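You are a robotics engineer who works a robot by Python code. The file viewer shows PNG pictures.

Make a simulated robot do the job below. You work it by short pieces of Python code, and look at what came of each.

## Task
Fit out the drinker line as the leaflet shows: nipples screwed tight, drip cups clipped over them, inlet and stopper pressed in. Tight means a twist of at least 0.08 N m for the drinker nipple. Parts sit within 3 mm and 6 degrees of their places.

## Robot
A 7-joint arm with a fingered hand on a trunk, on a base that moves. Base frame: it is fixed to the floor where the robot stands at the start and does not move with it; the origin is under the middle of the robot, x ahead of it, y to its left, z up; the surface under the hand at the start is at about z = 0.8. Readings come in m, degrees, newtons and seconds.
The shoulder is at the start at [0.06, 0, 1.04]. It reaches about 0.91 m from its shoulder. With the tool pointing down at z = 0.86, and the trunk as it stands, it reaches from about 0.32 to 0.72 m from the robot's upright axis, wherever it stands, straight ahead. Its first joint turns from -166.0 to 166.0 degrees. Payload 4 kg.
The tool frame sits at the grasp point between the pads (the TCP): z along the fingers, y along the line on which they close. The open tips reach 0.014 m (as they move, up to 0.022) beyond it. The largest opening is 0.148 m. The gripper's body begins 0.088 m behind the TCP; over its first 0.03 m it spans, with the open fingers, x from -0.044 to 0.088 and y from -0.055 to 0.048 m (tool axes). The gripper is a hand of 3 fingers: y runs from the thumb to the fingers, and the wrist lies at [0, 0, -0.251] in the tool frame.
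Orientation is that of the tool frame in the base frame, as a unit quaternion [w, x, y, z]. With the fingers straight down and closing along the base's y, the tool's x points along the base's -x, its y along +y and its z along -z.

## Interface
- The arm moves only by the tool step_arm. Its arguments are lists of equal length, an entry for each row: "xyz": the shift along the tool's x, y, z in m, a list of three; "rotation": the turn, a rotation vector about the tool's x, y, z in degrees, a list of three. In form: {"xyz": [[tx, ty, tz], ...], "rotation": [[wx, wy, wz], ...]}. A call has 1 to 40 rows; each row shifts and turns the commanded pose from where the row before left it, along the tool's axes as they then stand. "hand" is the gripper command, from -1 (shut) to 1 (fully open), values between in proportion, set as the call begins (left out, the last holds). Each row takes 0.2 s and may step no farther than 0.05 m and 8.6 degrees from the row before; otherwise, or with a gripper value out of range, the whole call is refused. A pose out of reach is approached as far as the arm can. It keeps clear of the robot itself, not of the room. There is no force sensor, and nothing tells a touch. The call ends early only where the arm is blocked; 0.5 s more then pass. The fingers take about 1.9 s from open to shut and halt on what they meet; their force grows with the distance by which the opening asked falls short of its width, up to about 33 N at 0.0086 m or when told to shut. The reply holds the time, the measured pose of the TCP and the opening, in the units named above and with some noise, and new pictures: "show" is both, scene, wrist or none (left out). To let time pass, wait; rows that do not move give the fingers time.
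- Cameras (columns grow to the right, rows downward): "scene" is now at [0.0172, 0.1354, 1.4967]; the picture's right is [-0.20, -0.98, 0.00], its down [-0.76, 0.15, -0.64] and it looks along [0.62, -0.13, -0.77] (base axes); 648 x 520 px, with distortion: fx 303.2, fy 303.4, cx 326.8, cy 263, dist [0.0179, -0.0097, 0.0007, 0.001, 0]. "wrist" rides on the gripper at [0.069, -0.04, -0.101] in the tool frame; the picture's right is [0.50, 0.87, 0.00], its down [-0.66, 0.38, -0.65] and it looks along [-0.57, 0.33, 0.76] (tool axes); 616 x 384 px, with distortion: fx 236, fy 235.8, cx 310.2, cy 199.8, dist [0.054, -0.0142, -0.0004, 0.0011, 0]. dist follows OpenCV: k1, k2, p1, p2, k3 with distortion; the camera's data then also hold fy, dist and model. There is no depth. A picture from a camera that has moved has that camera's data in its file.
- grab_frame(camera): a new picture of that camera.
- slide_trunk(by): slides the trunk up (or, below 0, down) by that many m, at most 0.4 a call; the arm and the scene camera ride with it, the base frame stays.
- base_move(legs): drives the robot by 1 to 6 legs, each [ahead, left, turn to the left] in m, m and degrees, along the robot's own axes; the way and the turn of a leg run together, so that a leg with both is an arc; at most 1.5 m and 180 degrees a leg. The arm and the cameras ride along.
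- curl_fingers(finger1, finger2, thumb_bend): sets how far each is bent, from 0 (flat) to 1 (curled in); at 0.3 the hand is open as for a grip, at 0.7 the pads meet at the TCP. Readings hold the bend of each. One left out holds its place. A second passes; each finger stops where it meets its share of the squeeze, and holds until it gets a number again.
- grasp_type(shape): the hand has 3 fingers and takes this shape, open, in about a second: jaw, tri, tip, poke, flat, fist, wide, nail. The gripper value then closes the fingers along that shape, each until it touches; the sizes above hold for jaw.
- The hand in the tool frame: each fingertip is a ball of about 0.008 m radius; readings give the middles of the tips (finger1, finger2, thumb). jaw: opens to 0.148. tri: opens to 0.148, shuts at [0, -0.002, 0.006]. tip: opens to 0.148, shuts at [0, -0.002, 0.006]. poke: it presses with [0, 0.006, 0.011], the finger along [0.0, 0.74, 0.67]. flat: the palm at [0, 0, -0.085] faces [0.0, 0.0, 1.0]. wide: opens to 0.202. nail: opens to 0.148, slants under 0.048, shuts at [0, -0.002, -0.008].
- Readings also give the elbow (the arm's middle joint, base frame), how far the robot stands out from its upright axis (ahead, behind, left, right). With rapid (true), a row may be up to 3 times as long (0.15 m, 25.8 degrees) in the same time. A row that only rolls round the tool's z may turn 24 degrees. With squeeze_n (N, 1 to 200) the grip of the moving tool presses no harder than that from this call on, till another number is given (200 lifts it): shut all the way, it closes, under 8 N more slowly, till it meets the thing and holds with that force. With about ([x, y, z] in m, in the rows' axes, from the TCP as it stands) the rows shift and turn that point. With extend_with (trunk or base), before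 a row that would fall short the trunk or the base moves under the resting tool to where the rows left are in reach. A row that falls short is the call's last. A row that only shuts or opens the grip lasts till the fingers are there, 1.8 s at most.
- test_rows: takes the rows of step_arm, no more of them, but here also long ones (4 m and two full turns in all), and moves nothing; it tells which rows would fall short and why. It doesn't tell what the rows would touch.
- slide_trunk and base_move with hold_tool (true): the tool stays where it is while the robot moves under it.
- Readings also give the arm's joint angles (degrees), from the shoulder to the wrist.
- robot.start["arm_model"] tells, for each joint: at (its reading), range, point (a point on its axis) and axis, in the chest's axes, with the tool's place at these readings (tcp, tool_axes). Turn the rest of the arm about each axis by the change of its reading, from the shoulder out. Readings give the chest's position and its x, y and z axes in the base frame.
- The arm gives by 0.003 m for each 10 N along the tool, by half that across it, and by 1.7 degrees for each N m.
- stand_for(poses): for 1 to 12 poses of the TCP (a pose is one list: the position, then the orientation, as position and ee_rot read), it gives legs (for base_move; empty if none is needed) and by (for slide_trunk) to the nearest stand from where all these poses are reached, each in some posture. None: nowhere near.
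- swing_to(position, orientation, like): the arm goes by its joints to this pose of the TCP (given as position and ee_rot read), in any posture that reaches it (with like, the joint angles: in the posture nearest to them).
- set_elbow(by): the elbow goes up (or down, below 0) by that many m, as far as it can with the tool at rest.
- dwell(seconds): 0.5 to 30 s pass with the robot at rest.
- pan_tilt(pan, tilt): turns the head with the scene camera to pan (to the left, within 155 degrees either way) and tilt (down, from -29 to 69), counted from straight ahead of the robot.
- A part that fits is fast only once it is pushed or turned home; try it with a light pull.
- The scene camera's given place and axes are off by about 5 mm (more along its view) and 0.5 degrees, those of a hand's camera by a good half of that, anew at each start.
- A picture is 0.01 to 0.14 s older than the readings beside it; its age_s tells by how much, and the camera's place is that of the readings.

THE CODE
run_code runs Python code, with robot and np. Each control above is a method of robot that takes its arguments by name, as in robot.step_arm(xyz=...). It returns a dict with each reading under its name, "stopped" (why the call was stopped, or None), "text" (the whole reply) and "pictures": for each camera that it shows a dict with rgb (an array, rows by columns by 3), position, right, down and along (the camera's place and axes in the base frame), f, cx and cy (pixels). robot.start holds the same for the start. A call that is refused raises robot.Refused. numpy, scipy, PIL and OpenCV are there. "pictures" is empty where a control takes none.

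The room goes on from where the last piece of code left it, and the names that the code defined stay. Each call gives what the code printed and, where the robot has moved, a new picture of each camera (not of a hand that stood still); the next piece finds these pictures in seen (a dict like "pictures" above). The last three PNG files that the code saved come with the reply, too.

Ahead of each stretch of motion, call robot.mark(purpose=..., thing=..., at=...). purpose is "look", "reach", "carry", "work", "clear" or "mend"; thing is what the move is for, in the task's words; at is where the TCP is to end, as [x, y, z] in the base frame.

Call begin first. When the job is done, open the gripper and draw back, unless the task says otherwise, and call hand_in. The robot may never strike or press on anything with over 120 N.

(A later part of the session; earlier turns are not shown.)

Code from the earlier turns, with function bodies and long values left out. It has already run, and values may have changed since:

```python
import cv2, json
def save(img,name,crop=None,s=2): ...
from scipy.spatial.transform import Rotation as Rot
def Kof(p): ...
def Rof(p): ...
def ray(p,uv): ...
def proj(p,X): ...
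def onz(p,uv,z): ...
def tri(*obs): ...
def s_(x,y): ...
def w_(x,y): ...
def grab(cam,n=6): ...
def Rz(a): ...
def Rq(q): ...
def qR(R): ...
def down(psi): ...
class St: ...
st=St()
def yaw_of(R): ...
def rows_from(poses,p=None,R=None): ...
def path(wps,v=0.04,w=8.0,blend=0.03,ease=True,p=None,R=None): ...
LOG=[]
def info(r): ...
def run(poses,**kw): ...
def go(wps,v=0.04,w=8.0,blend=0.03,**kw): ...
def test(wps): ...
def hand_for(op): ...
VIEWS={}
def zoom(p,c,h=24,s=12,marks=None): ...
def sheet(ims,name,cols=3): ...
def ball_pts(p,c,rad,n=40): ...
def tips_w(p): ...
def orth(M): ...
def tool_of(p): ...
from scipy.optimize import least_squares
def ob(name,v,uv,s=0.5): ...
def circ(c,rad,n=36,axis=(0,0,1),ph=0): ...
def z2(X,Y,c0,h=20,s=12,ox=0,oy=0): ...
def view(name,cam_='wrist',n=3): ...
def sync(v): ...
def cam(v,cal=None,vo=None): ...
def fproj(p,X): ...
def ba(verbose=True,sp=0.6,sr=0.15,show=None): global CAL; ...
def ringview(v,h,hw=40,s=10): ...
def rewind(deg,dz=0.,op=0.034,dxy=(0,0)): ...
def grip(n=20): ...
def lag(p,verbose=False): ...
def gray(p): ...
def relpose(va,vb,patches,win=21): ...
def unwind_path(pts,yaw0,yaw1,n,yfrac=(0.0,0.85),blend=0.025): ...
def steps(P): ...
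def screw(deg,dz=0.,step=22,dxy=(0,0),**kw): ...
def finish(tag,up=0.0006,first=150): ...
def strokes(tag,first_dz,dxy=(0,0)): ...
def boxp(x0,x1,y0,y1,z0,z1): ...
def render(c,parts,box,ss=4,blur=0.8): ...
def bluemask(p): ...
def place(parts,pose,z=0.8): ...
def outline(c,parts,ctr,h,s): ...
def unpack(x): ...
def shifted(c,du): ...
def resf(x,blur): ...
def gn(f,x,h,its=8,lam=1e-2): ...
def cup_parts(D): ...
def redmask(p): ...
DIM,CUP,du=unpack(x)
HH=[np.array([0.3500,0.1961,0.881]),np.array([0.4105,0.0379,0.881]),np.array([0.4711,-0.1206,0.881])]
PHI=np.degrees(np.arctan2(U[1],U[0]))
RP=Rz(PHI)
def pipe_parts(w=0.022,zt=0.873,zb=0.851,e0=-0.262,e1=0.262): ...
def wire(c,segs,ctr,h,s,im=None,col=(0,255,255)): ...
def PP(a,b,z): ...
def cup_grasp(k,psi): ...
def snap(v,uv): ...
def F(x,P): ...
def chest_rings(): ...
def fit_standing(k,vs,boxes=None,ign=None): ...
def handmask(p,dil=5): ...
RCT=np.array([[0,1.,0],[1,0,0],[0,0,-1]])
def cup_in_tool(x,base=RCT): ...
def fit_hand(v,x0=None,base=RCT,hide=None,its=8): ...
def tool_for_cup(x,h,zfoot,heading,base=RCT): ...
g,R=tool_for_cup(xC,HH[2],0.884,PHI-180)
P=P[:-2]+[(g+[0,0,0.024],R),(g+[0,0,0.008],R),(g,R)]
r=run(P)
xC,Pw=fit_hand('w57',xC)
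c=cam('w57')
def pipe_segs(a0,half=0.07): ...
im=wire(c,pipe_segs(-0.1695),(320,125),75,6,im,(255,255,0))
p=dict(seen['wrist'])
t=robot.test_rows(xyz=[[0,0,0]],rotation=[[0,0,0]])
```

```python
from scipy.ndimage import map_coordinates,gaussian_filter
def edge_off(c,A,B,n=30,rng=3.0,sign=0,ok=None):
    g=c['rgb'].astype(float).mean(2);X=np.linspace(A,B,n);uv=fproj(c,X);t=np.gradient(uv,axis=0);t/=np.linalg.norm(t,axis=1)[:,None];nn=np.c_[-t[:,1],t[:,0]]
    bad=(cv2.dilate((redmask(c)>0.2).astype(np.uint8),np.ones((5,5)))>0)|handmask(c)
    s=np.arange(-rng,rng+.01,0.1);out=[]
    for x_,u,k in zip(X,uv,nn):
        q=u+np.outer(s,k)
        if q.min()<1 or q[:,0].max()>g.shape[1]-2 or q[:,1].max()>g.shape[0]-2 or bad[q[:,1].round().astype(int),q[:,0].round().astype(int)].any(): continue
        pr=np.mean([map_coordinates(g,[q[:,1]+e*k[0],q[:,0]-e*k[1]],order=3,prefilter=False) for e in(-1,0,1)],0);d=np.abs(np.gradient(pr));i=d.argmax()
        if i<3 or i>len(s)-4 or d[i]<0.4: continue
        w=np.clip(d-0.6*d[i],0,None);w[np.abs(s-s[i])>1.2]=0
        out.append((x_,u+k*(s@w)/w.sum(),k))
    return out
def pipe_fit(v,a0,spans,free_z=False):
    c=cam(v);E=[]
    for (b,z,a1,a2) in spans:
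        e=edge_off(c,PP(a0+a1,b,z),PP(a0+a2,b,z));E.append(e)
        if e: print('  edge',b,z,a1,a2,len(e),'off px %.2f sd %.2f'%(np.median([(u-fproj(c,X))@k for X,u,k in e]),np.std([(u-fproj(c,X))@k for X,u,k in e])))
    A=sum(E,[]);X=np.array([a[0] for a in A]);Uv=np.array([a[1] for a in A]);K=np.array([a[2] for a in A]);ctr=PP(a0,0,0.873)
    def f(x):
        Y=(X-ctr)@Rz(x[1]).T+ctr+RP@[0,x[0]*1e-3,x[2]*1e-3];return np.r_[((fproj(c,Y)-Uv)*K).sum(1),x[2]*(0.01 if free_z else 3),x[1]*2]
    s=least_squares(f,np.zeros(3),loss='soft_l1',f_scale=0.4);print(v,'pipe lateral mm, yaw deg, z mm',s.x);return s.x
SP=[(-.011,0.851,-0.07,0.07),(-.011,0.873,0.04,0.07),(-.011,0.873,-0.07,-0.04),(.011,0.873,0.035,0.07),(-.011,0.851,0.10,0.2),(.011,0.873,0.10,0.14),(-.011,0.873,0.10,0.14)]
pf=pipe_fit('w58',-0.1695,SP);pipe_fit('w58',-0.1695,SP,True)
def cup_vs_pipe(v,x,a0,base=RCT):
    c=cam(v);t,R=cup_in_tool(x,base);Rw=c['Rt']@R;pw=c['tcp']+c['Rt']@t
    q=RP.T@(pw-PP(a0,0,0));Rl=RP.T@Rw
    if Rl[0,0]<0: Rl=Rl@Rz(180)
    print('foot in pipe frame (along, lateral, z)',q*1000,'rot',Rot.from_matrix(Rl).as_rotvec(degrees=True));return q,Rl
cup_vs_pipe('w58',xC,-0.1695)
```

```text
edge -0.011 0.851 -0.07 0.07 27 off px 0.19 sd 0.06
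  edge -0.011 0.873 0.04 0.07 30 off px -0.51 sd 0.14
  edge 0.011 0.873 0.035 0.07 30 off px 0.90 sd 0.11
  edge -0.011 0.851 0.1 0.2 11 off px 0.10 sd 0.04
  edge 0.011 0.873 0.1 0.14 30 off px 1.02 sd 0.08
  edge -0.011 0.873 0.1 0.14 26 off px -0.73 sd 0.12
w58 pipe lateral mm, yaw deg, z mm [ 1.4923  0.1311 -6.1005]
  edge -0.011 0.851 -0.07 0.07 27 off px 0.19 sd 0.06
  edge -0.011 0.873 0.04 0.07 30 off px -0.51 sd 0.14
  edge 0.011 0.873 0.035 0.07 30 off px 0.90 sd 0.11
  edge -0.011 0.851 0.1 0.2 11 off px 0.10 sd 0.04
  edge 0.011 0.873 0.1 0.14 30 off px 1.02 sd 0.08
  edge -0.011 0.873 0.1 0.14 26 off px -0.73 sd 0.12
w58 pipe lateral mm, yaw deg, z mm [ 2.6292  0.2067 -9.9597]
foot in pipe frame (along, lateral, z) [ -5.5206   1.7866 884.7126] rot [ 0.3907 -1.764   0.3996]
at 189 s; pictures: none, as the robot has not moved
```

```python
def pipe_fit(v,a0,side=-1):
    """silhouette edges only; side = lateral sign of the face that the camera sees"""
    c=cam(v);E=[]
    for (b,z,sg) in((side*.011,0.851,1),(-side*.011,0.873,-1)):
        for a1,a2 in((-0.07,-0.04),(-0.04,0.04),(0.04,0.07),(0.10,0.14),(-0.14,-0.10)):
            if sg<0 and a1==-0.04: continue
            if abs(a0+a1)>0.255 or abs(a0+a2)>0.255: continue
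            E+=[e+(sg,) for e in edge_off(c,PP(a0+a1,b,z),PP(a0+a2,b,z),20)]
    X=np.array([a[0] for a in E]);Uv=np.array([a[1] for a in E]);K=np.array([a[2] for a in E]);sg=np.array([a[3] for a in E]);ctr=PP(a0,0,0.873)
    def f(x):
        Y=(X-ctr)@Rz(x[1]).T+ctr+RP@[0,x[0]*1e-3,0]+np.outer(-sg*side*x[2]*1e-3,RP[:,1]);return np.r_[((fproj(c,Y)-Uv)*K).sum(1),x[1]*2,(x[2]-0.3)*3]
    s=least_squares(f,np.zeros(3),loss='cauchy',f_scale=0.3);print(v,'pipe lateral mm, yaw deg, shrink mm',s.x,'n',(sg>0).sum(),(sg<0).sum(),'res',np.median(abs(s.fun)).round(2));return s.x
def corrected(v,x,a0,pf,along,zfoot,base=RCT):
    """commanded pose that puts the foot centre at (along, pipe's middle, zfoot), upright"""
    q,Rl=cup_vs_pipe(v,x,a0,base);c=cam(v)
    foot=PP(a0,0,0)+RP@q; want=PP(a0+along,pf[0]*1e-3,zfoot)
    D=RP@Rz(pf[1])@Rl.T@RP.T
    return want+D@(c['tcp']-foot)+(st.p-c['tcp']),D@st.R
pf=pipe_fit('w58',-0.1695)
g,R=corrected('w58',xC,-0.1695,pf,-0.0008,0.8755)
print((g-st.p)*1000)
r=go([(g,R)],v=0.006);print(r['fingertips'])
```

```text
w58 pipe lateral mm, yaw deg, shrink mm [-0.5257  0.0477  0.3493] n 71 40 res 0.05
foot in pipe frame (along, lateral, z) [ -5.5206   1.7866 884.7126] rot [ 0.3907 -1.764   0.3996]
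[-1.1329  7.8819 -9.8167]
t=190.5 p=[ 0.4648 -0.101   0.9739] d=[ 0.8 -1.4 -0.3] yaw=-159.7 er=[0.12 0.38 0.37] op=0.0491 j=[-2.2, 24.9, -17.6, 115.3, 8.2, 39.2, 49.8] stop=None
[[0.0288, 0.0139, 0.0038], [-0.0306, 0.0141, 0.0041], [-0.0003, -0.0229, 0.0031]]
at 191 s; pictures: scene, wrist
```

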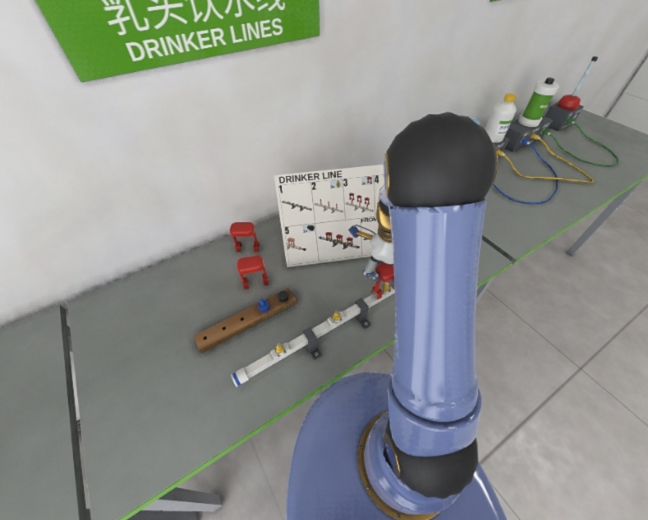

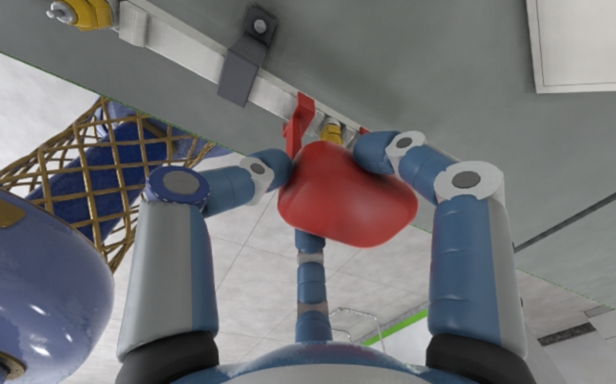

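```python
def check_cup(v,x,a0,side=-1,base=RCT,ctr=(320,125)):
    view(v);x,Pw=fit_hand(v,x,base);c=cam(v);pf=pipe_fit(v,a0,side);cup_vs_pipe(v,x,a0,base)
    im=outline(c,Pw,ctr,60,7);im=wire(c,pipe_segs(a0),ctr,60,7,im,(255,255,0))
    sheet([im,zoom(c,ctr,60,7)],'z.png',2);return x,pf
xC,pf=check_cup('w59',xC,-0.1695)
```

```text
w59 tcp [ 0.4653 -0.101   0.974 ] d [ 1.25 -1.37 -0.21] yaw -159.92 er [0.27 0.25 0.17]
w59 in tool [ 1.07 21.01  3.21  3.14 -0.19 -1.23] cost 73 | foot centre [ 0.4737 -0.1197  0.8753] heading -68.69 up [-0.0019 -0.0079  1.    ]
w59 pipe lateral mm, yaw deg, shrink mm [-1.4673 -0.0427  0.3357] n 52 37 res 0.05
foot in pipe frame (along, lateral, z) [ -0.2828  -2.7937 875.3462] rot [-0.2652 -0.3817  0.3865]
at 191 s; pictures: z.png
```

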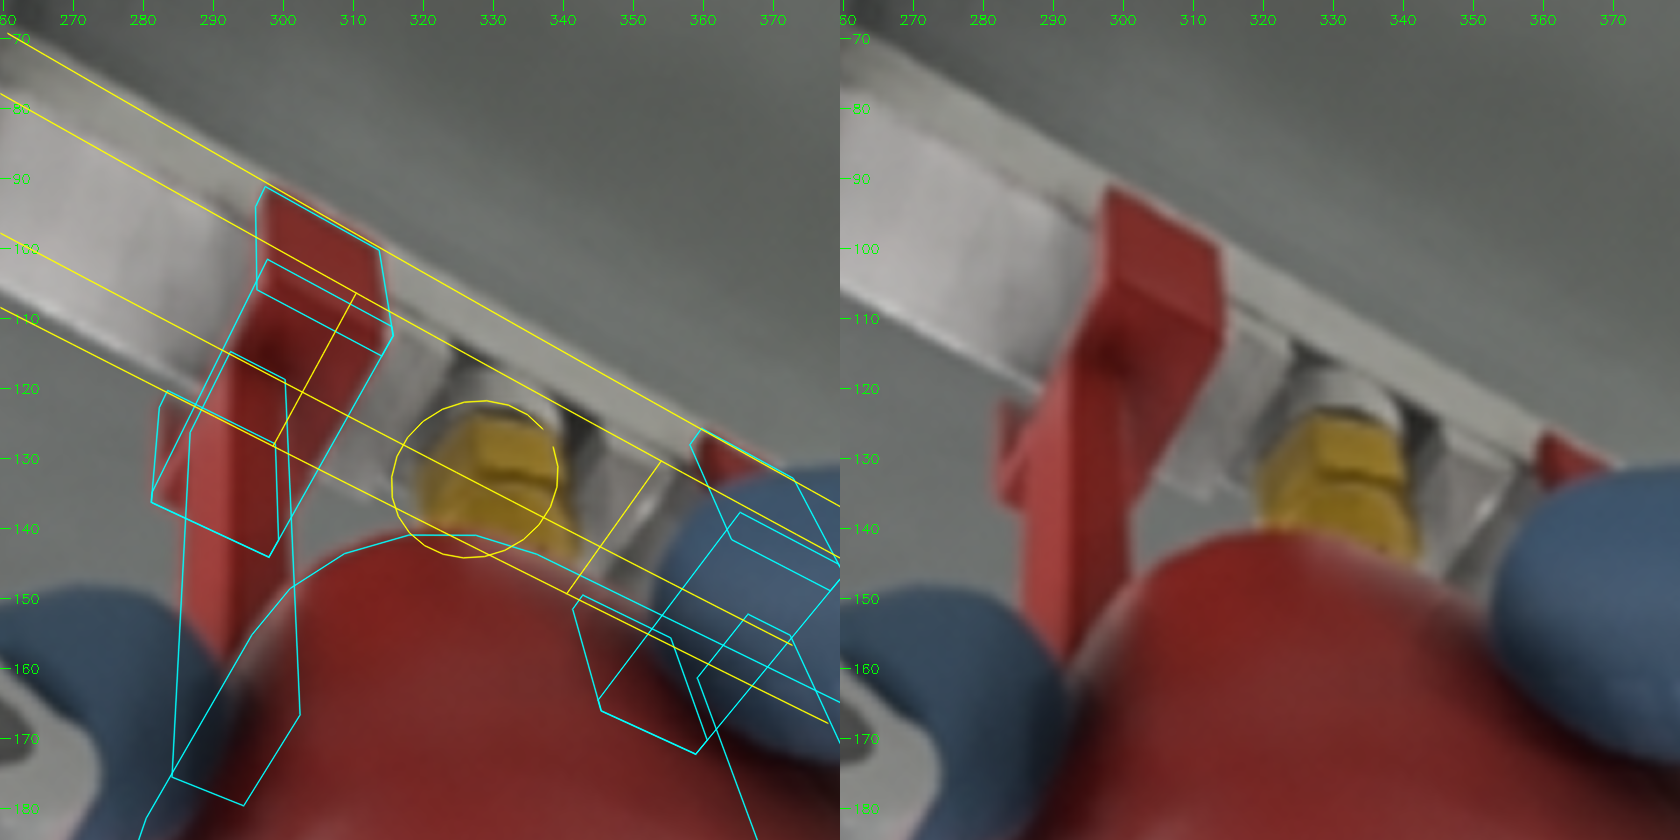

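```python
g,R=corrected('w59',xC,-0.1695,pf,-0.0016,0.8753);print((g-st.p)*1000)
r=run([(g,R),(g-[0,0,0.001],R),(g-[0,0,0.0035],R),(g-[0,0,0.006],R)]);print(r['fingertips'])
xC,pf=check_cup('w60',xC,-0.1695)
```

```text
foot in pipe frame (along, lateral, z) [ -0.2828  -2.7937 875.3462] rot [-0.2652 -0.3817  0.3865]
[-0.433  -0.8651 -0.1808]
t=191.8 p=[ 0.4638 -0.1006  0.9679] d=[ 0.2 -0.1 -0.2] yaw=-160.3 er=[ 0.07 -0.18  0.22] op=0.048 j=[-2.6, 25.4, -17.8, 116.1, 8.1, 37.5, 50.6] stop=None
[[0.0288, 0.0139, 0.0038], [-0.0306, 0.0141, 0.0041], [-0.0003, -0.0229, 0.0031]]
w60 tcp [ 0.4643 -0.103   0.9675] d [ 0.74 -2.53 -0.61] yaw -160.31 er [ 0.05 -0.15  0.2 ]
w60 in tool [ 1.11 20.94  3.02  2.24 -0.13 -1.23] cost 75 | foot centre [ 0.4738 -0.1242  0.8692] heading -69.09 up [-0.0135  0.0181  0.9997]
w60 pipe lateral mm, yaw deg, shrink mm [-1.0628  0.0491  0.4467] n 51 40 res 0.05
foot in pipe frame (along, lateral, z) [ -4.5195  -1.2306 869.2459] rot [-0.3524  1.2462 -0.0098]
at 192 s; pictures: scene, wrist, z.png
```

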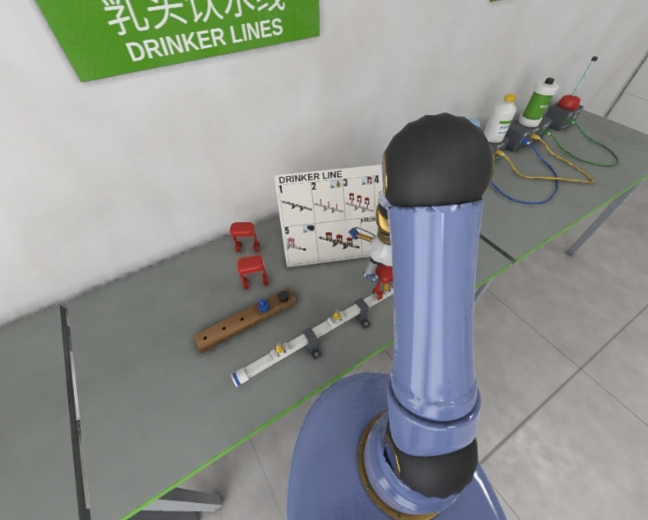

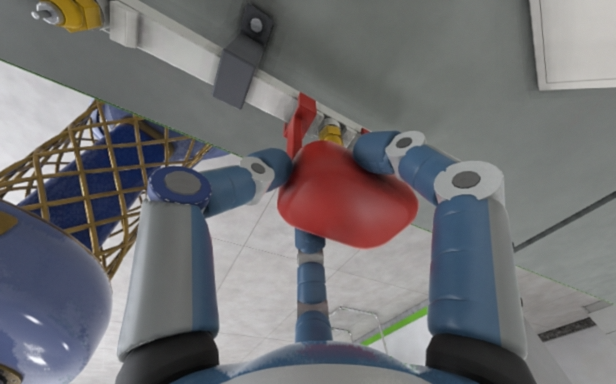

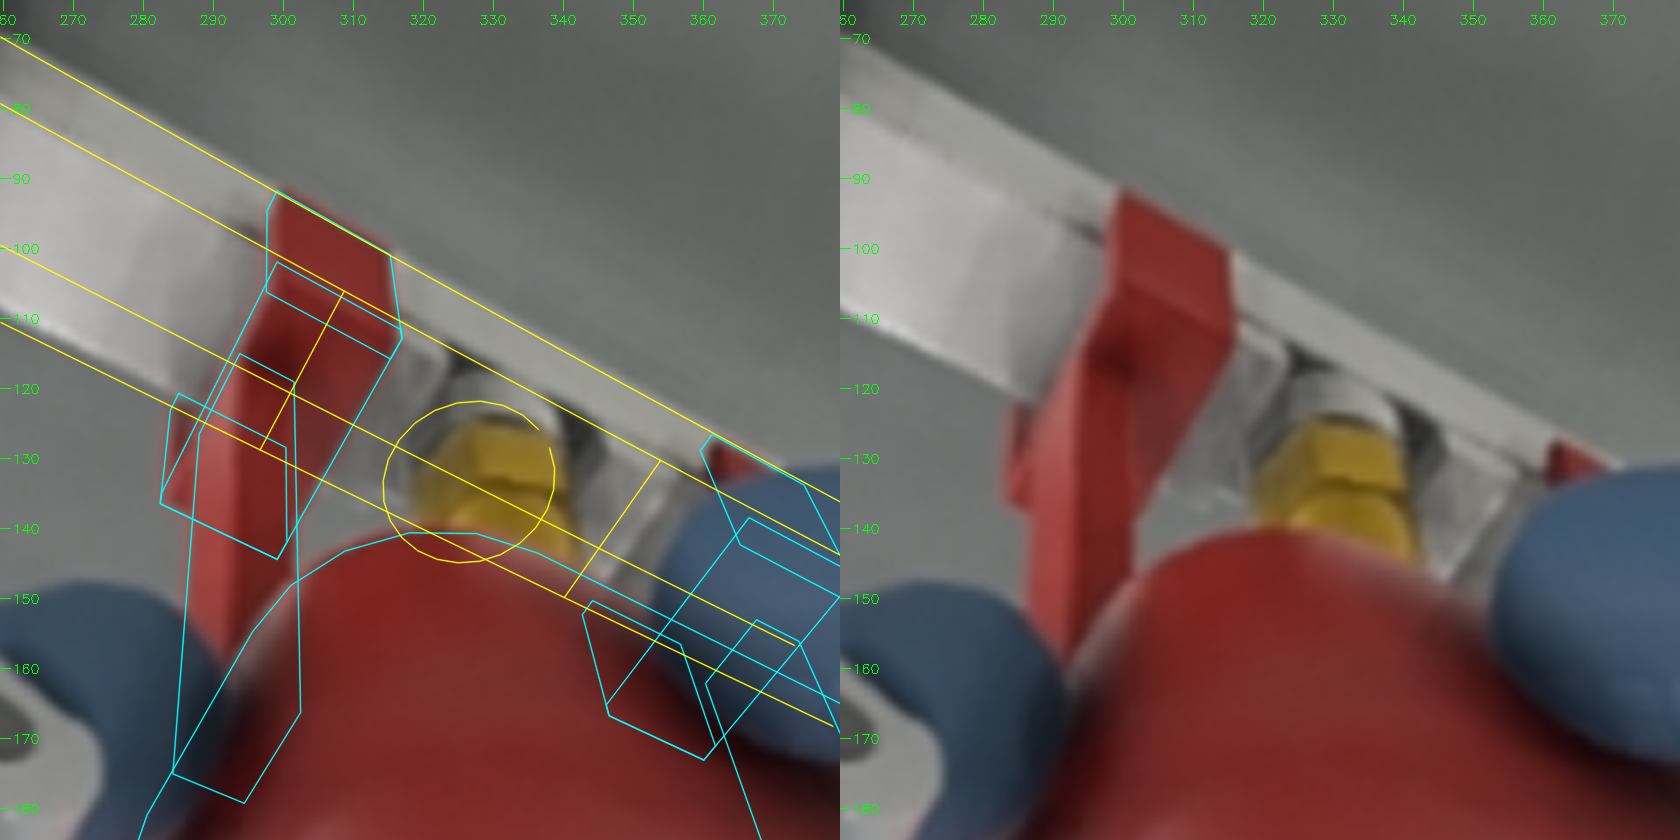

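```python
g,R=corrected('w60',xC,-0.1695,pf,-0.0028,0.860);print((g-st.p)*1000)
r=go([(g,R)],v=0.004);print(r['fingertips'])
xC,pf=check_cup('w61',xC,-0.1695)
```

```text
foot in pipe frame (along, lateral, z) [ -4.5195  -1.2306 869.2459] rot [-0.3524  1.2462 -0.0098]
[ 0.5395 -0.2463 -8.7586]
t=193.2 p=[ 0.4652 -0.101   0.9591] d=[ 1.1 -0.3 -0.2] yaw=-160.3 er=[-0.12  0.23  0.14] op=0.0481 j=[-1.6, 27.1, -17.1, 115.0, 9.0, 38.1, 49.6] stop=None
[[0.0288, 0.0139, 0.0038], [-0.0306, 0.0141, 0.0041], [-0.0003, -0.0229, 0.0031]]
w61 tcp [ 0.4637 -0.1009  0.9594] d [-0.46 -0.2   0.11] yaw -160.32 er [-0.18  0.2   0.13]
w61 in tool [ 1.23 20.9   2.96  2.04  0.13 -1.57] cost 82 | foot centre [ 0.4718 -0.1208  0.8608] heading -68.74 up [0.0009 0.006  1.    ]
w61 pipe lateral mm, yaw deg, shrink mm [-0.7058  0.0109  0.4221] n 51 38 res 0.06
foot in pipe frame (along, lateral, z) [ -0.6788  -0.5808 860.8024] rot [0.17   0.3045 0.3296]
at 193 s; pictures: scene, wrist, z.png
```

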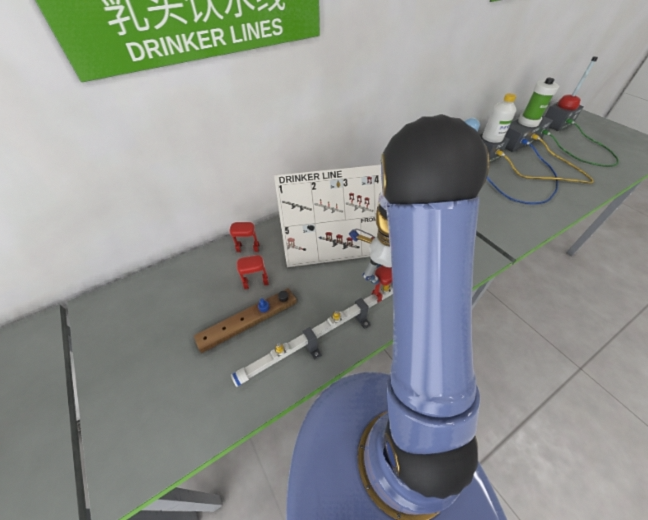

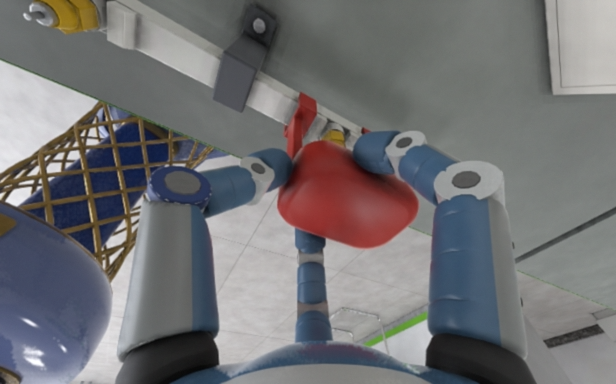

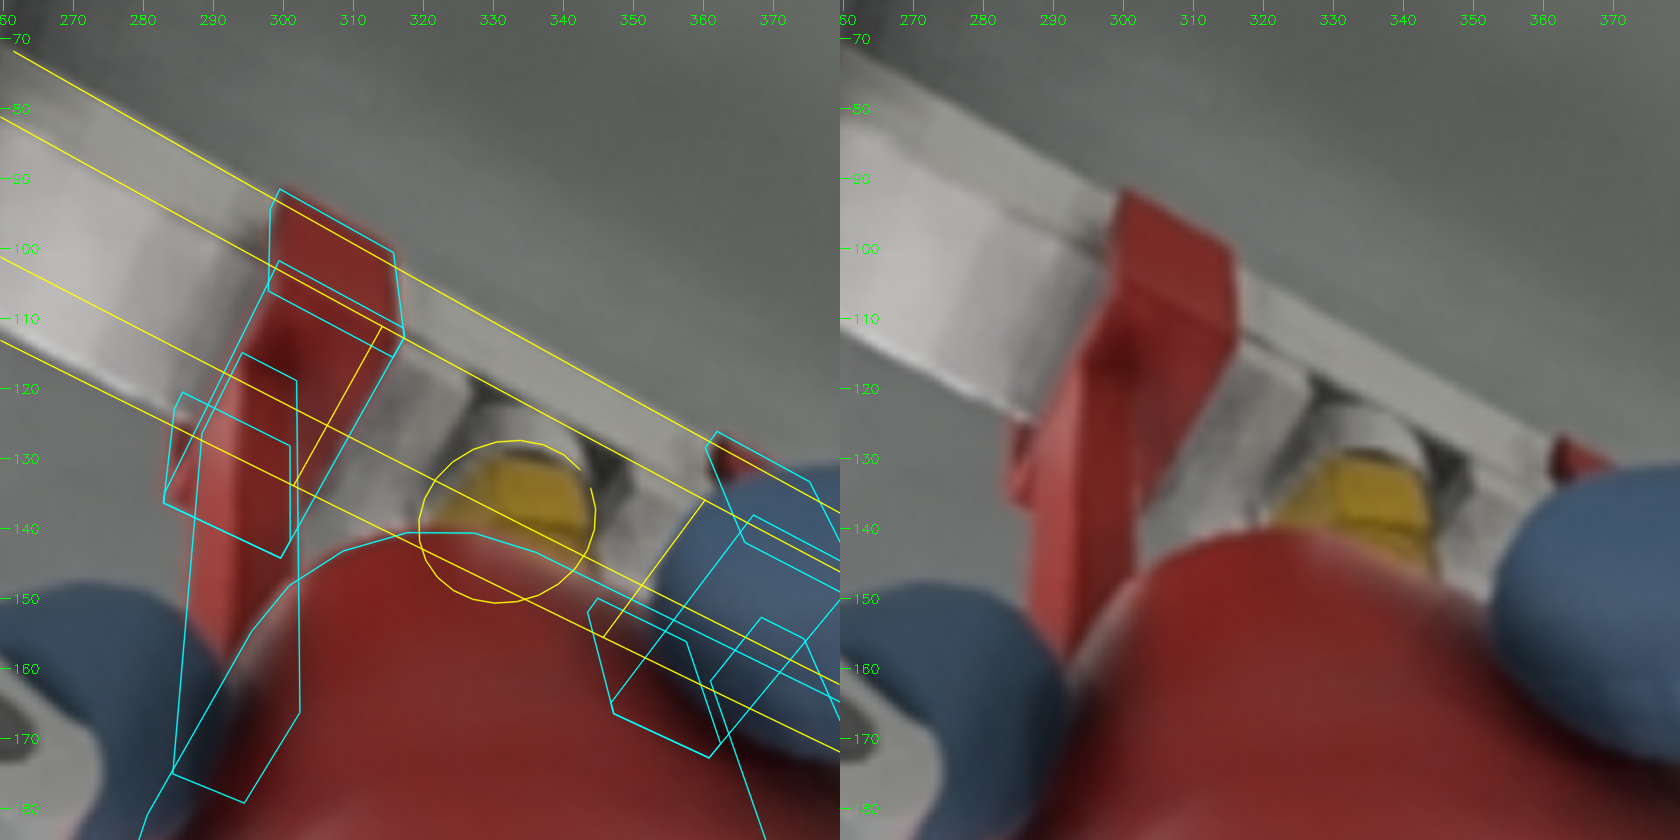

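```python
robot.mark(purpose='work',thing='drip cup',at=(st.p-[0,0,0.010]).tolist())
r=go([(st.p-[0,0,0.0155],st.R)],v=0.004);print(r['fingertips'])
xC,pf=check_cup('w62',xC,-0.1695)
```

```text
t=194.6 p=[ 0.4644 -0.1005  0.9468] d=[0.3 0.2 3. ] yaw=-160.3 er=[-0.4  -0.16  0.15] op=0.0481 j=[-1.2, 28.5, -16.6, 115.5, 9.7, 36.1, 49.2] stop=None
[[0.0288, 0.0139, 0.0038], [-0.0306, 0.0141, 0.0041], [-0.0003, -0.0229, 0.0031]]
w62 tcp [ 0.4661 -0.1008  0.9487] d [ 1.96 -0.08  4.85] yaw -160.36 er [-0.25 -0.07  0.09]
w62 in tool [ 0.93 20.9   2.46  2.2   0.29 -1.48] cost 105 | foot centre [ 0.4746 -0.1206  0.8506] heading -68.88 up [-0.0055  0.0037  1.    ]
Traceback (most recent call last):
  File "code86", line 4, in <module>
    xC,pf=check_cup('w62',xC,-0.1695)
          ~~~~~~~~~^^^^^^^^^^^^^^^^^^
  File "code83", line 3, in check_cup
    view(v);x,Pw=fit_hand(v,x,base);c=cam(v);pf=pipe_fit(v,a0,side);cup_vs_pipe(v,x,a0,base)
                                                ~~~~~~~~^^^^^^^^^^^
  File "code82", line 13, in pipe_fit
    s=least_squares(f,np.zeros(3),loss='cauchy',f_scale=0.3);print(v,'pipe lateral mm, yaw deg, shrink mm',s.x,'n',(sg>0).sum(),(sg<0).sum(),'res',np.median(abs(s.fun)).round(2));return s.x
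  File "code82", line 12, in f
    Y=(X-ctr)@Rz(x[1]).T+ctr+RP@[0,x[0]*1e-3,0]+np.outer(-sg*side*x[2]*1e-3,RP[:,1]);return np.r_[((fproj(c,Y)-Uv)*K).sum(1),x[1]*2,(x[2]-0.3)*3]
       ~^~~~
ValueError: operands could not be broadcast together with shapes (0,) (3,)
at 195 s; pictures: scene, wrist
```

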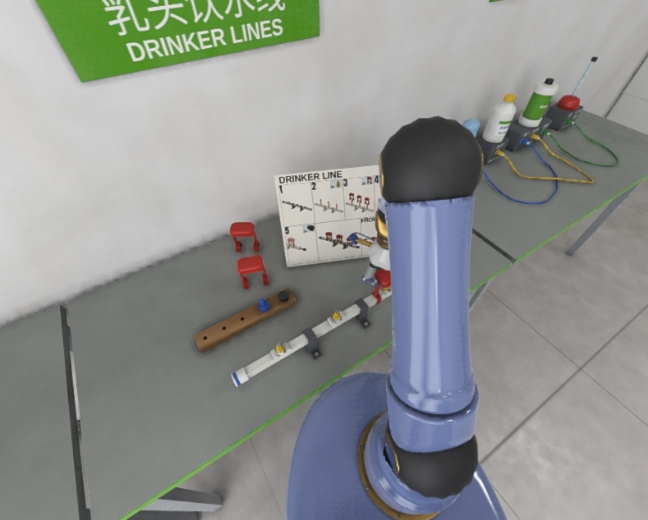

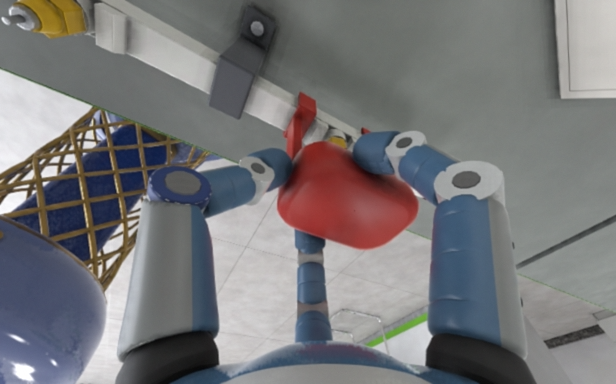

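```python
z_home=0.9485
r=go([(np.r_[st.p[:2],z_home+0.0035],st.R)],v=0.004);print(r['fingertips'])
view('w63');x2,Pw=fit_hand('w63',xC)
sheet([zoom(VIEWS[v],(320,125),60,7) for v in('w62','w63')],'z.png',2)
```

```text
t=195.7 p=[ 0.4646 -0.1009  0.9486] d=[ 0.5 -0.2 -3.4] yaw=-160.2 er=[-0.12  0.24  0.26] op=0.048 j=[-1.1, 28.2, -16.6, 115.4, 9.7, 36.7, 49.0] stop=None
[[0.0288, 0.0139, 0.0038], [-0.0306, 0.0141, 0.0041], [-0.0003, -0.0229, 0.0031]]
w63 tcp [ 0.4645 -0.1009  0.9482] d [ 0.34 -0.21 -3.84] yaw -160.38 er [0.01 0.16 0.07]
w63 in tool [ 0.99 20.82  3.44  1.87  0.41 -1.46] cost 104 | foot centre [ 0.473  -0.1207  0.849 ] heading -68.91 up [-0.0055  0.0038  1.    ]
at 196 s; pictures: scene, wrist, z.png
```

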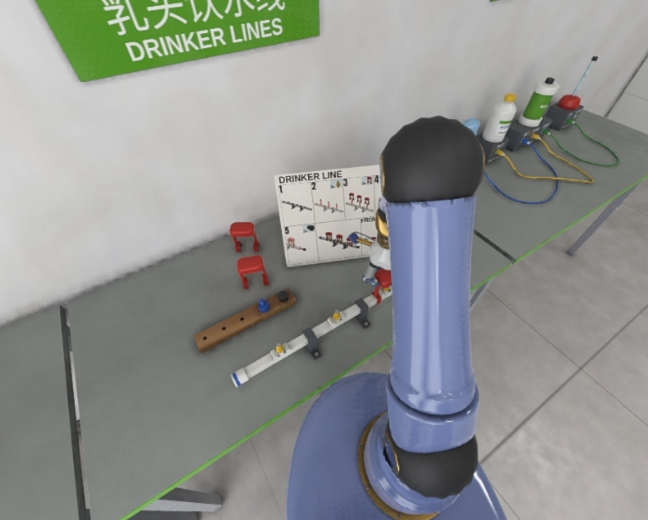

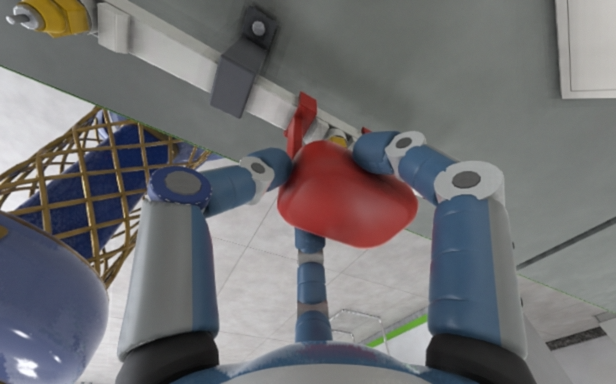

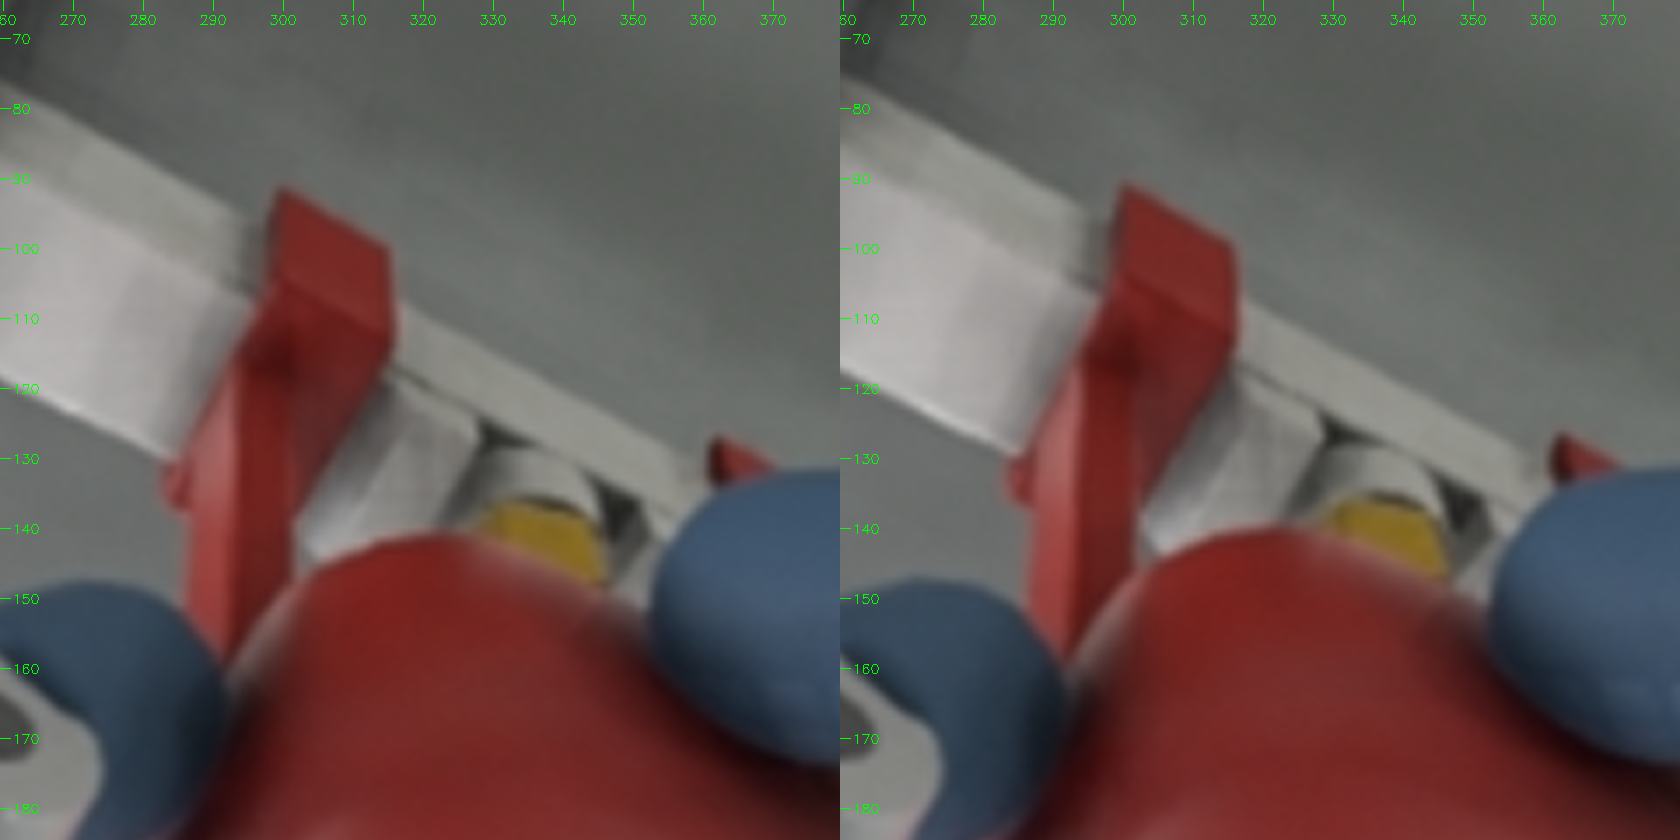

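```python
robot.mark(purpose='clear',thing='drip cup',at=[st.p[0],st.p[1],1.0])
r=run([(np.r_[st.p[:2],z_home+0.001],st.R)]*3,hand=hand_for(0.084));print(r['fingertips'])
view('w64')
psi=CUP['A'][2]-90; g,R=cup_grasp('A',psi)
robot.mark(purpose='reach',thing='drip cup',at=g.tolist())
y0=yaw_of(st.R)
P=unwind_path([st.p+[0,0,0.062],g+[-0.01,-0.03,0.09],g+[0,0,0.038]],y0,psi,17,(0.1,0.92))
# fade out the small tilt of the last pose
T0=st.R@down(y0).T
P=[(q,Rot.from_rotvec(Rot.from_matrix(T0).as_rotvec()*max(0,1-i/8)).as_matrix()@Q) for i,(q,Q) in enumerate(P)]
steps(P);print(np.array([q for q,_ in P])[[0,1,2,3,-4,-3,-2,-1]])
r=run(P,rapid=True)
```

```text
t=196.8 p=[ 0.4649 -0.1009  0.9489] d=[ 0.8 -0.2 -0.6] yaw=-160.2 er=[-0.21  0.1   0.26] op=0.0725 j=[-1.1, 28.3, -16.6, 115.3, 9.7, 36.7, 49.0] stop=None
[[0.0408, 0.0225, 0.0065], [-0.0417, 0.0222, 0.0057], [-0.0007, -0.0409, 0.006]]
w64 tcp [ 0.4647 -0.1009  0.9484] d [ 0.53 -0.18 -1.14] yaw -160.37 er [-0.03  0.11  0.08]
17 rows; max step 0.0307 13.1
[[ 0.4641 -0.1007  0.9679]
 [ 0.465  -0.0989  0.9965]
 [ 0.4724 -0.0839  1.0096]
 [ 0.4855 -0.0572  1.0089]
 [ 0.6185  0.215   0.9864]
 [ 0.6253  0.2327  0.9654]
 [ 0.6286  0.2426  0.9484]
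 [ 0.6301  0.2471  0.9405]]
t=200.8 p=[0.6315 0.2481 0.9406] d=[1.4 1.  0.1] yaw=2.1 er=[-0.23 -0.12  0.01] op=0.0841 j=[-14.9, 61.9, 20.1, 52.9, -19.4, 67.9, -59.9] stop=None
at 201 s; pictures: scene, wrist
```

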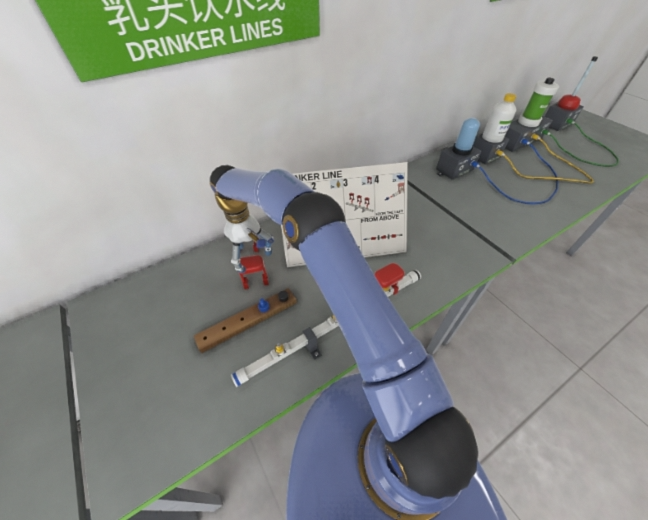

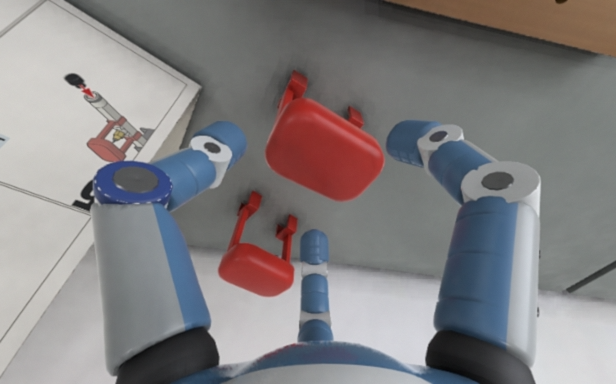

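```python
view('w65');view('s7','scene')
cA=fit_standing('A',['w65']);c=cam('w65')
rel=c['Rt'].T@(np.r_[cA[:2],0.8965]-c['tcp']);print('cup in tool',rel*1000,cA[2]-90-yaw_of(c['Rt']))
sheet([outline(c,place(cup_parts(DIM),cA),(314,150),100,4),outline(cam('s7'),place(cup_parts(DIM),[HH[2][0],HH[2][1],PHI],0.851),(388,280),40,10)],'z.png',2)
```

```text
w65 tcp [0.6309 0.2477 0.9416] d [0.74 0.61 1.09] yaw 2.10 er [-0.3  -0.04  0.05]
A ['w65'] [629.0546 255.0434  91.7686] was [ 0.6299  0.2543 92.0485] cost 253
cup in tool [ 1.565   7.63   45.0448] -0.3266361001559126
at 201 s; pictures: z.png
```

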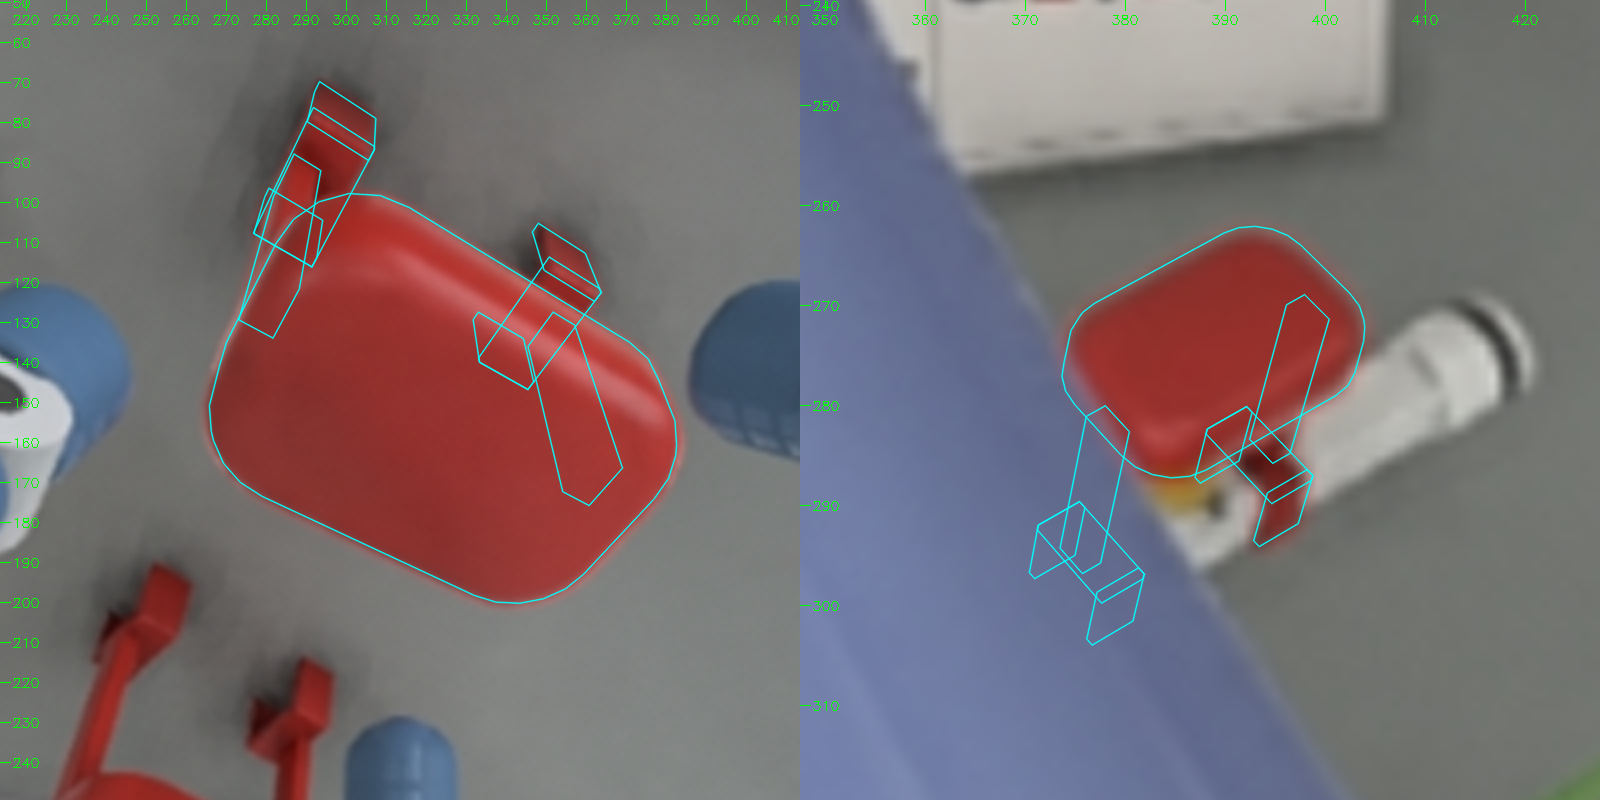

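```python
CUP['A']=cA;CUP['B']=fit_standing('B',['w65'])
tgt=st.p+c['Rt']@[rel[0],rel[1]-0.0078,0];tgt[2]=0.9022
r=go([(tgt,down(psi-0.3))],v=0.02)
view('w66');cA=fit_standing('A',['w66']);c=cam('w66')
rel=c['Rt'].T@(np.r_[cA[:2],0.8965]-c['tcp']);print('cup in tool',rel*1000,cA[2]-90-yaw_of(c['Rt']))
if abs(rel[0])<0.002 and abs(rel[1]-0.0075)<0.0025:
    r=run([(st.p,st.R)],hand=-1);print(r['fingertips'],r['bend'])
```

```text
B ['w65'] [789.0463 274.9239  80.1911] was [ 0.7876  0.2743 81.274 ] cost 175
t=201.8 p=[0.6299 0.247  0.902 ] d=[ 1.3  0.1 -0.2] yaw=1.9 er=[-0.23 -0.23  0.2 ] op=0.0841 j=[-14.9, 64.8, 19.5, 54.3, -19.9, 63.8, -59.5] stop=None
w66 tcp [0.6296 0.2469 0.902 ] d [ 1.01  0.06 -0.21] yaw 2.07 er [-0.33  0.03  0.32]
A ['w66'] [628.744  255.5617  91.8065] was [ 0.6291  0.255  91.7686] cost 661
cup in tool [0.5176 8.6829 5.4434] -0.26249497506469277
t=203.7 p=[0.63   0.2471 0.9023] d=[1.4 0.2 0.1] yaw=1.9 er=[-0.23 -0.23  0.2 ] op=0.0551 j=[-14.9, 64.7, 19.5, 54.3, -19.9, 63.7, -59.5] stop=None
[[0.0305, 0.0176, 0.0051], [-0.0302, 0.0171, 0.0054], [-0.0001, -0.0328, 0.0043]] [0.56, 0.56, 0.56]
at 204 s; pictures: scene, wrist
```

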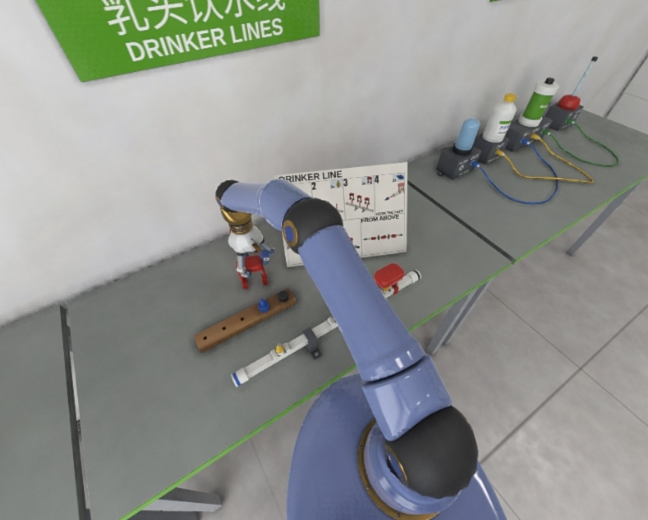

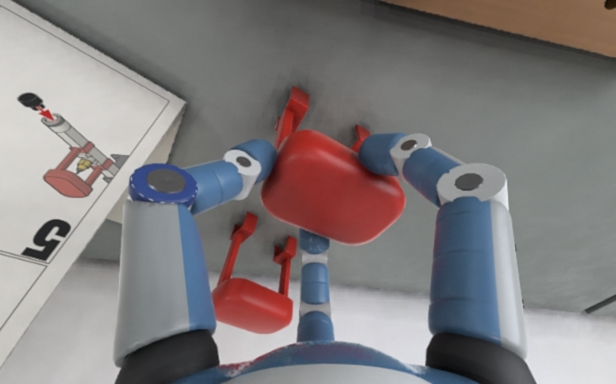

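```python
view('w67');xA,Pw=fit_hand('w67',[1,14,4,1,0,0]);c=cam('w67')
sheet([outline(c,Pw,(335,165),90,5)],'z.png',1)
```

```text
w67 tcp [0.6298 0.247  0.9023] d [1.21 0.1  0.07] yaw 2.07 er [-0.31 -0.03  0.32]
w67 in tool [ 1.73 10.8   3.02  0.3  -0.14 -0.15] cost 885 | foot centre [0.628  0.2567 0.8027] heading 92.22 up [-0.0031  0.0106  0.9999]
at 204 s; pictures: z.png
```

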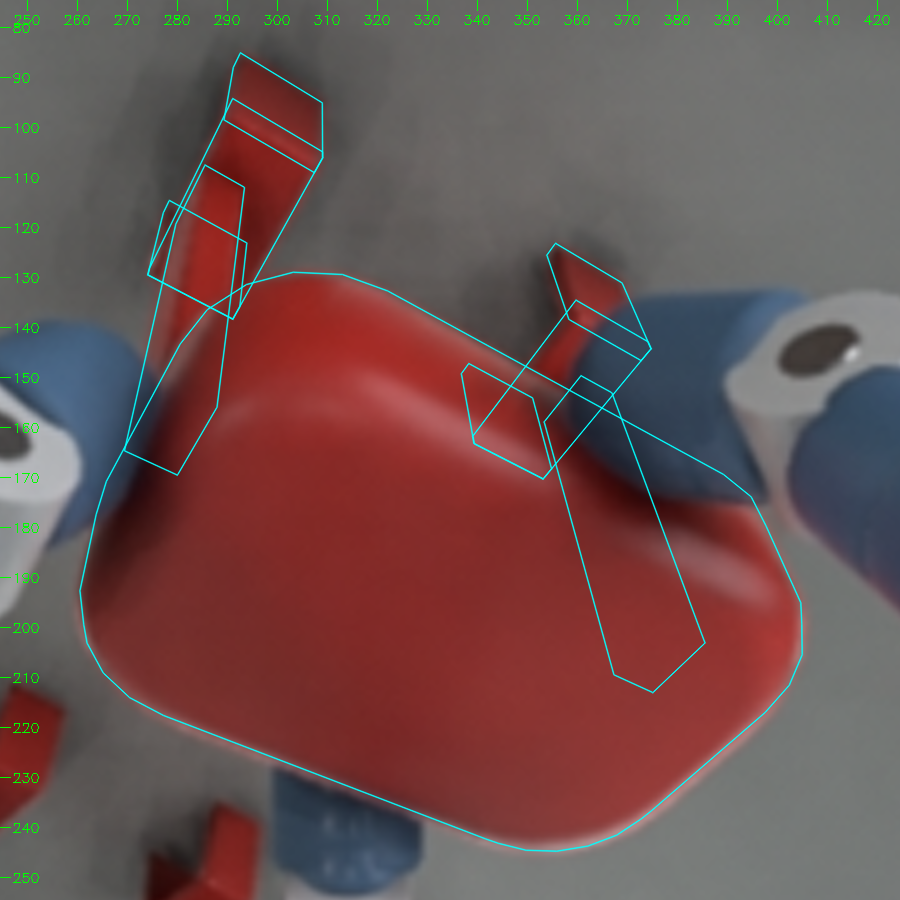

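```python
g,R=tool_for_cup(xA+[0,2,0,0.4,0,0],HH[1],0.884,PHI)
robot.mark(purpose='carry',thing='drip cup',at=(g-[0,0,0.033]).tolist())
p=st.p.copy()
P=[(p+[0,0,0.008],st.R),(p+[0,0,0.026],st.R)]
P+=path([(p+[-0.02,-0.015,0.11],st.R),(np.r_[g[:2],1.045],R),(g+[0,0,0.024],R)],p=P[-1][0],R=st.R,blend=0.022)[:-1]+[(g+[0,0,0.024],R),(g+[0,0,0.008],R),(g,R)]
steps(P);print(np.array([q for q,_ in P]))
r=run(P);print(r['fingertips'])
```

```text
16 rows; max step 0.0376 2.5
[[0.6286 0.2469 0.9102]
 [0.6286 0.2469 0.9282]
 [0.6243 0.2436 0.9462]
 [0.6157 0.2372 0.9823]
 [0.6027 0.2253 1.0101]
 [0.5787 0.1999 1.0173]
 [0.5532 0.1726 1.0217]
 [0.5277 0.1453 1.026 ]
 [0.5021 0.118  1.0304]
 [0.4766 0.0907 1.0348]
 [0.4511 0.0634 1.0391]
 [0.4265 0.037  1.042 ]
 [0.4167 0.0265 1.0205]
 [0.4167 0.0265 1.0074]
 [0.4167 0.0265 0.9914]
 [0.4167 0.0265 0.9834]]
t=207.4 p=[0.4171 0.0266 0.982 ] d=[ 0.4  0.1 -1.4] yaw=20.8 er=[-0.2  -0.07  0.07] op=0.0544 j=[19.4, 18.0, 26.1, 125.3, -11.7, 39.2, -96.0] stop=None
[[0.0302, 0.0168, 0.006], [-0.03, 0.0179, 0.0055], [-0.0004, -0.0301, 0.0038]]
at 207 s; pictures: scene, wrist
```

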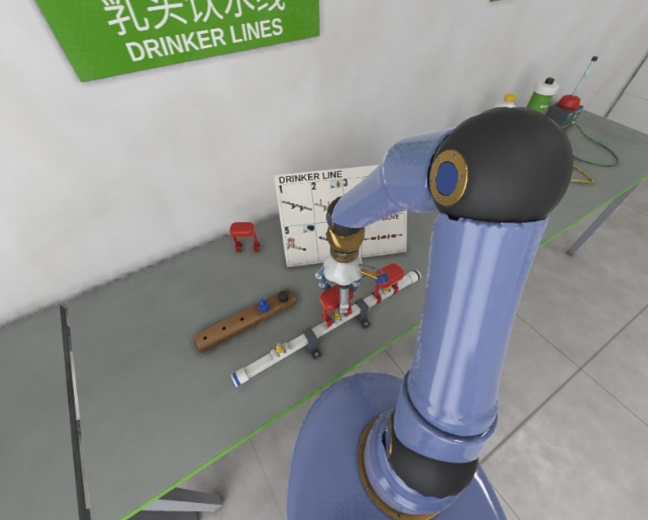

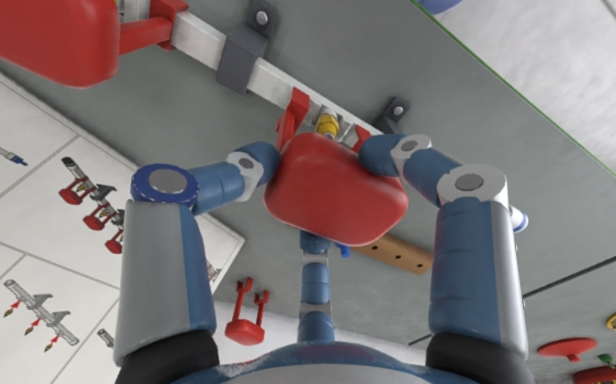

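```python
def pipe_fit(v,a0,side=-1):
    c=cam(v);x0=np.zeros(3)
    for rng in(5.0,2.5):
        E=[]
        for (b,z,sg) in((side*.011,0.851,1),(-side*.011,0.873,-1)):
            for a1,a2 in((-0.07,-0.04),(-0.04,0.04),(0.04,0.07),(0.10,0.14),(-0.14,-0.10)):
                if sg<0 and a1==-0.04: continue
                if abs(a0+a1)>0.255 or abs(a0+a2)>0.255: continue
                E+=[(e[0]-RP[:,1]*x0[0]*1e-3,e[1],e[2],sg) for e in edge_off(c,PP(a0+a1,b+x0[0]*1e-3,z),PP(a0+a2,b+x0[0]*1e-3,z),20,rng)]
        X=np.array([a[0] for a in E]);Uv=np.array([a[1] for a in E]);K=np.array([a[2] for a in E]);sg=np.array([a[3] for a in E]);ctr=PP(a0,0,0.873)
        def f(x):
            Y=(X-ctr)@Rz(x[1]).T+ctr+RP@[0,x[0]*1e-3,0]+np.outer(-sg*side*x[2]*1e-3,RP[:,1]);return np.r_[((fproj(c,Y)-Uv)*K).sum(1),x[1]*2,(x[2]-0.35)*3]
        s=least_squares(f,least_squares(f,x0,loss='soft_l1',f_scale=0.3).x,loss='cauchy',f_scale=0.3);x0=s.x
    print(v,'pipe lateral mm, yaw deg, shrink mm',s.x,'n',(sg>0).sum(),(sg<0).sum(),'res',np.median(abs(s.fun)).round(2));return s.x
xA,pf=check_cup('w68',xA+[0,2,0,0.4,0,0],0.0,side=1)
```

```text
w68 tcp [0.4173 0.0246 0.9831] d [ 0.59 -1.91 -0.25] yaw 20.83 er [-0.26 -0.22  0.05]
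w68 in tool [ 1.53 12.89  2.41  1.17 -0.3   0.02] cost 87 | foot centre [0.4122 0.035  0.8843] heading 110.81 up [-0.0095  0.0111  0.9999]
w68 pipe lateral mm, yaw deg, shrink mm [1.0948 0.0734 0.424 ] n 68 32 res 0.04
foot in pipe frame (along, lateral, z) [ -3.2579  -0.5346 884.2896] rot [-0.2797  0.7901 -0.1176]
at 207 s; pictures: z.png
```

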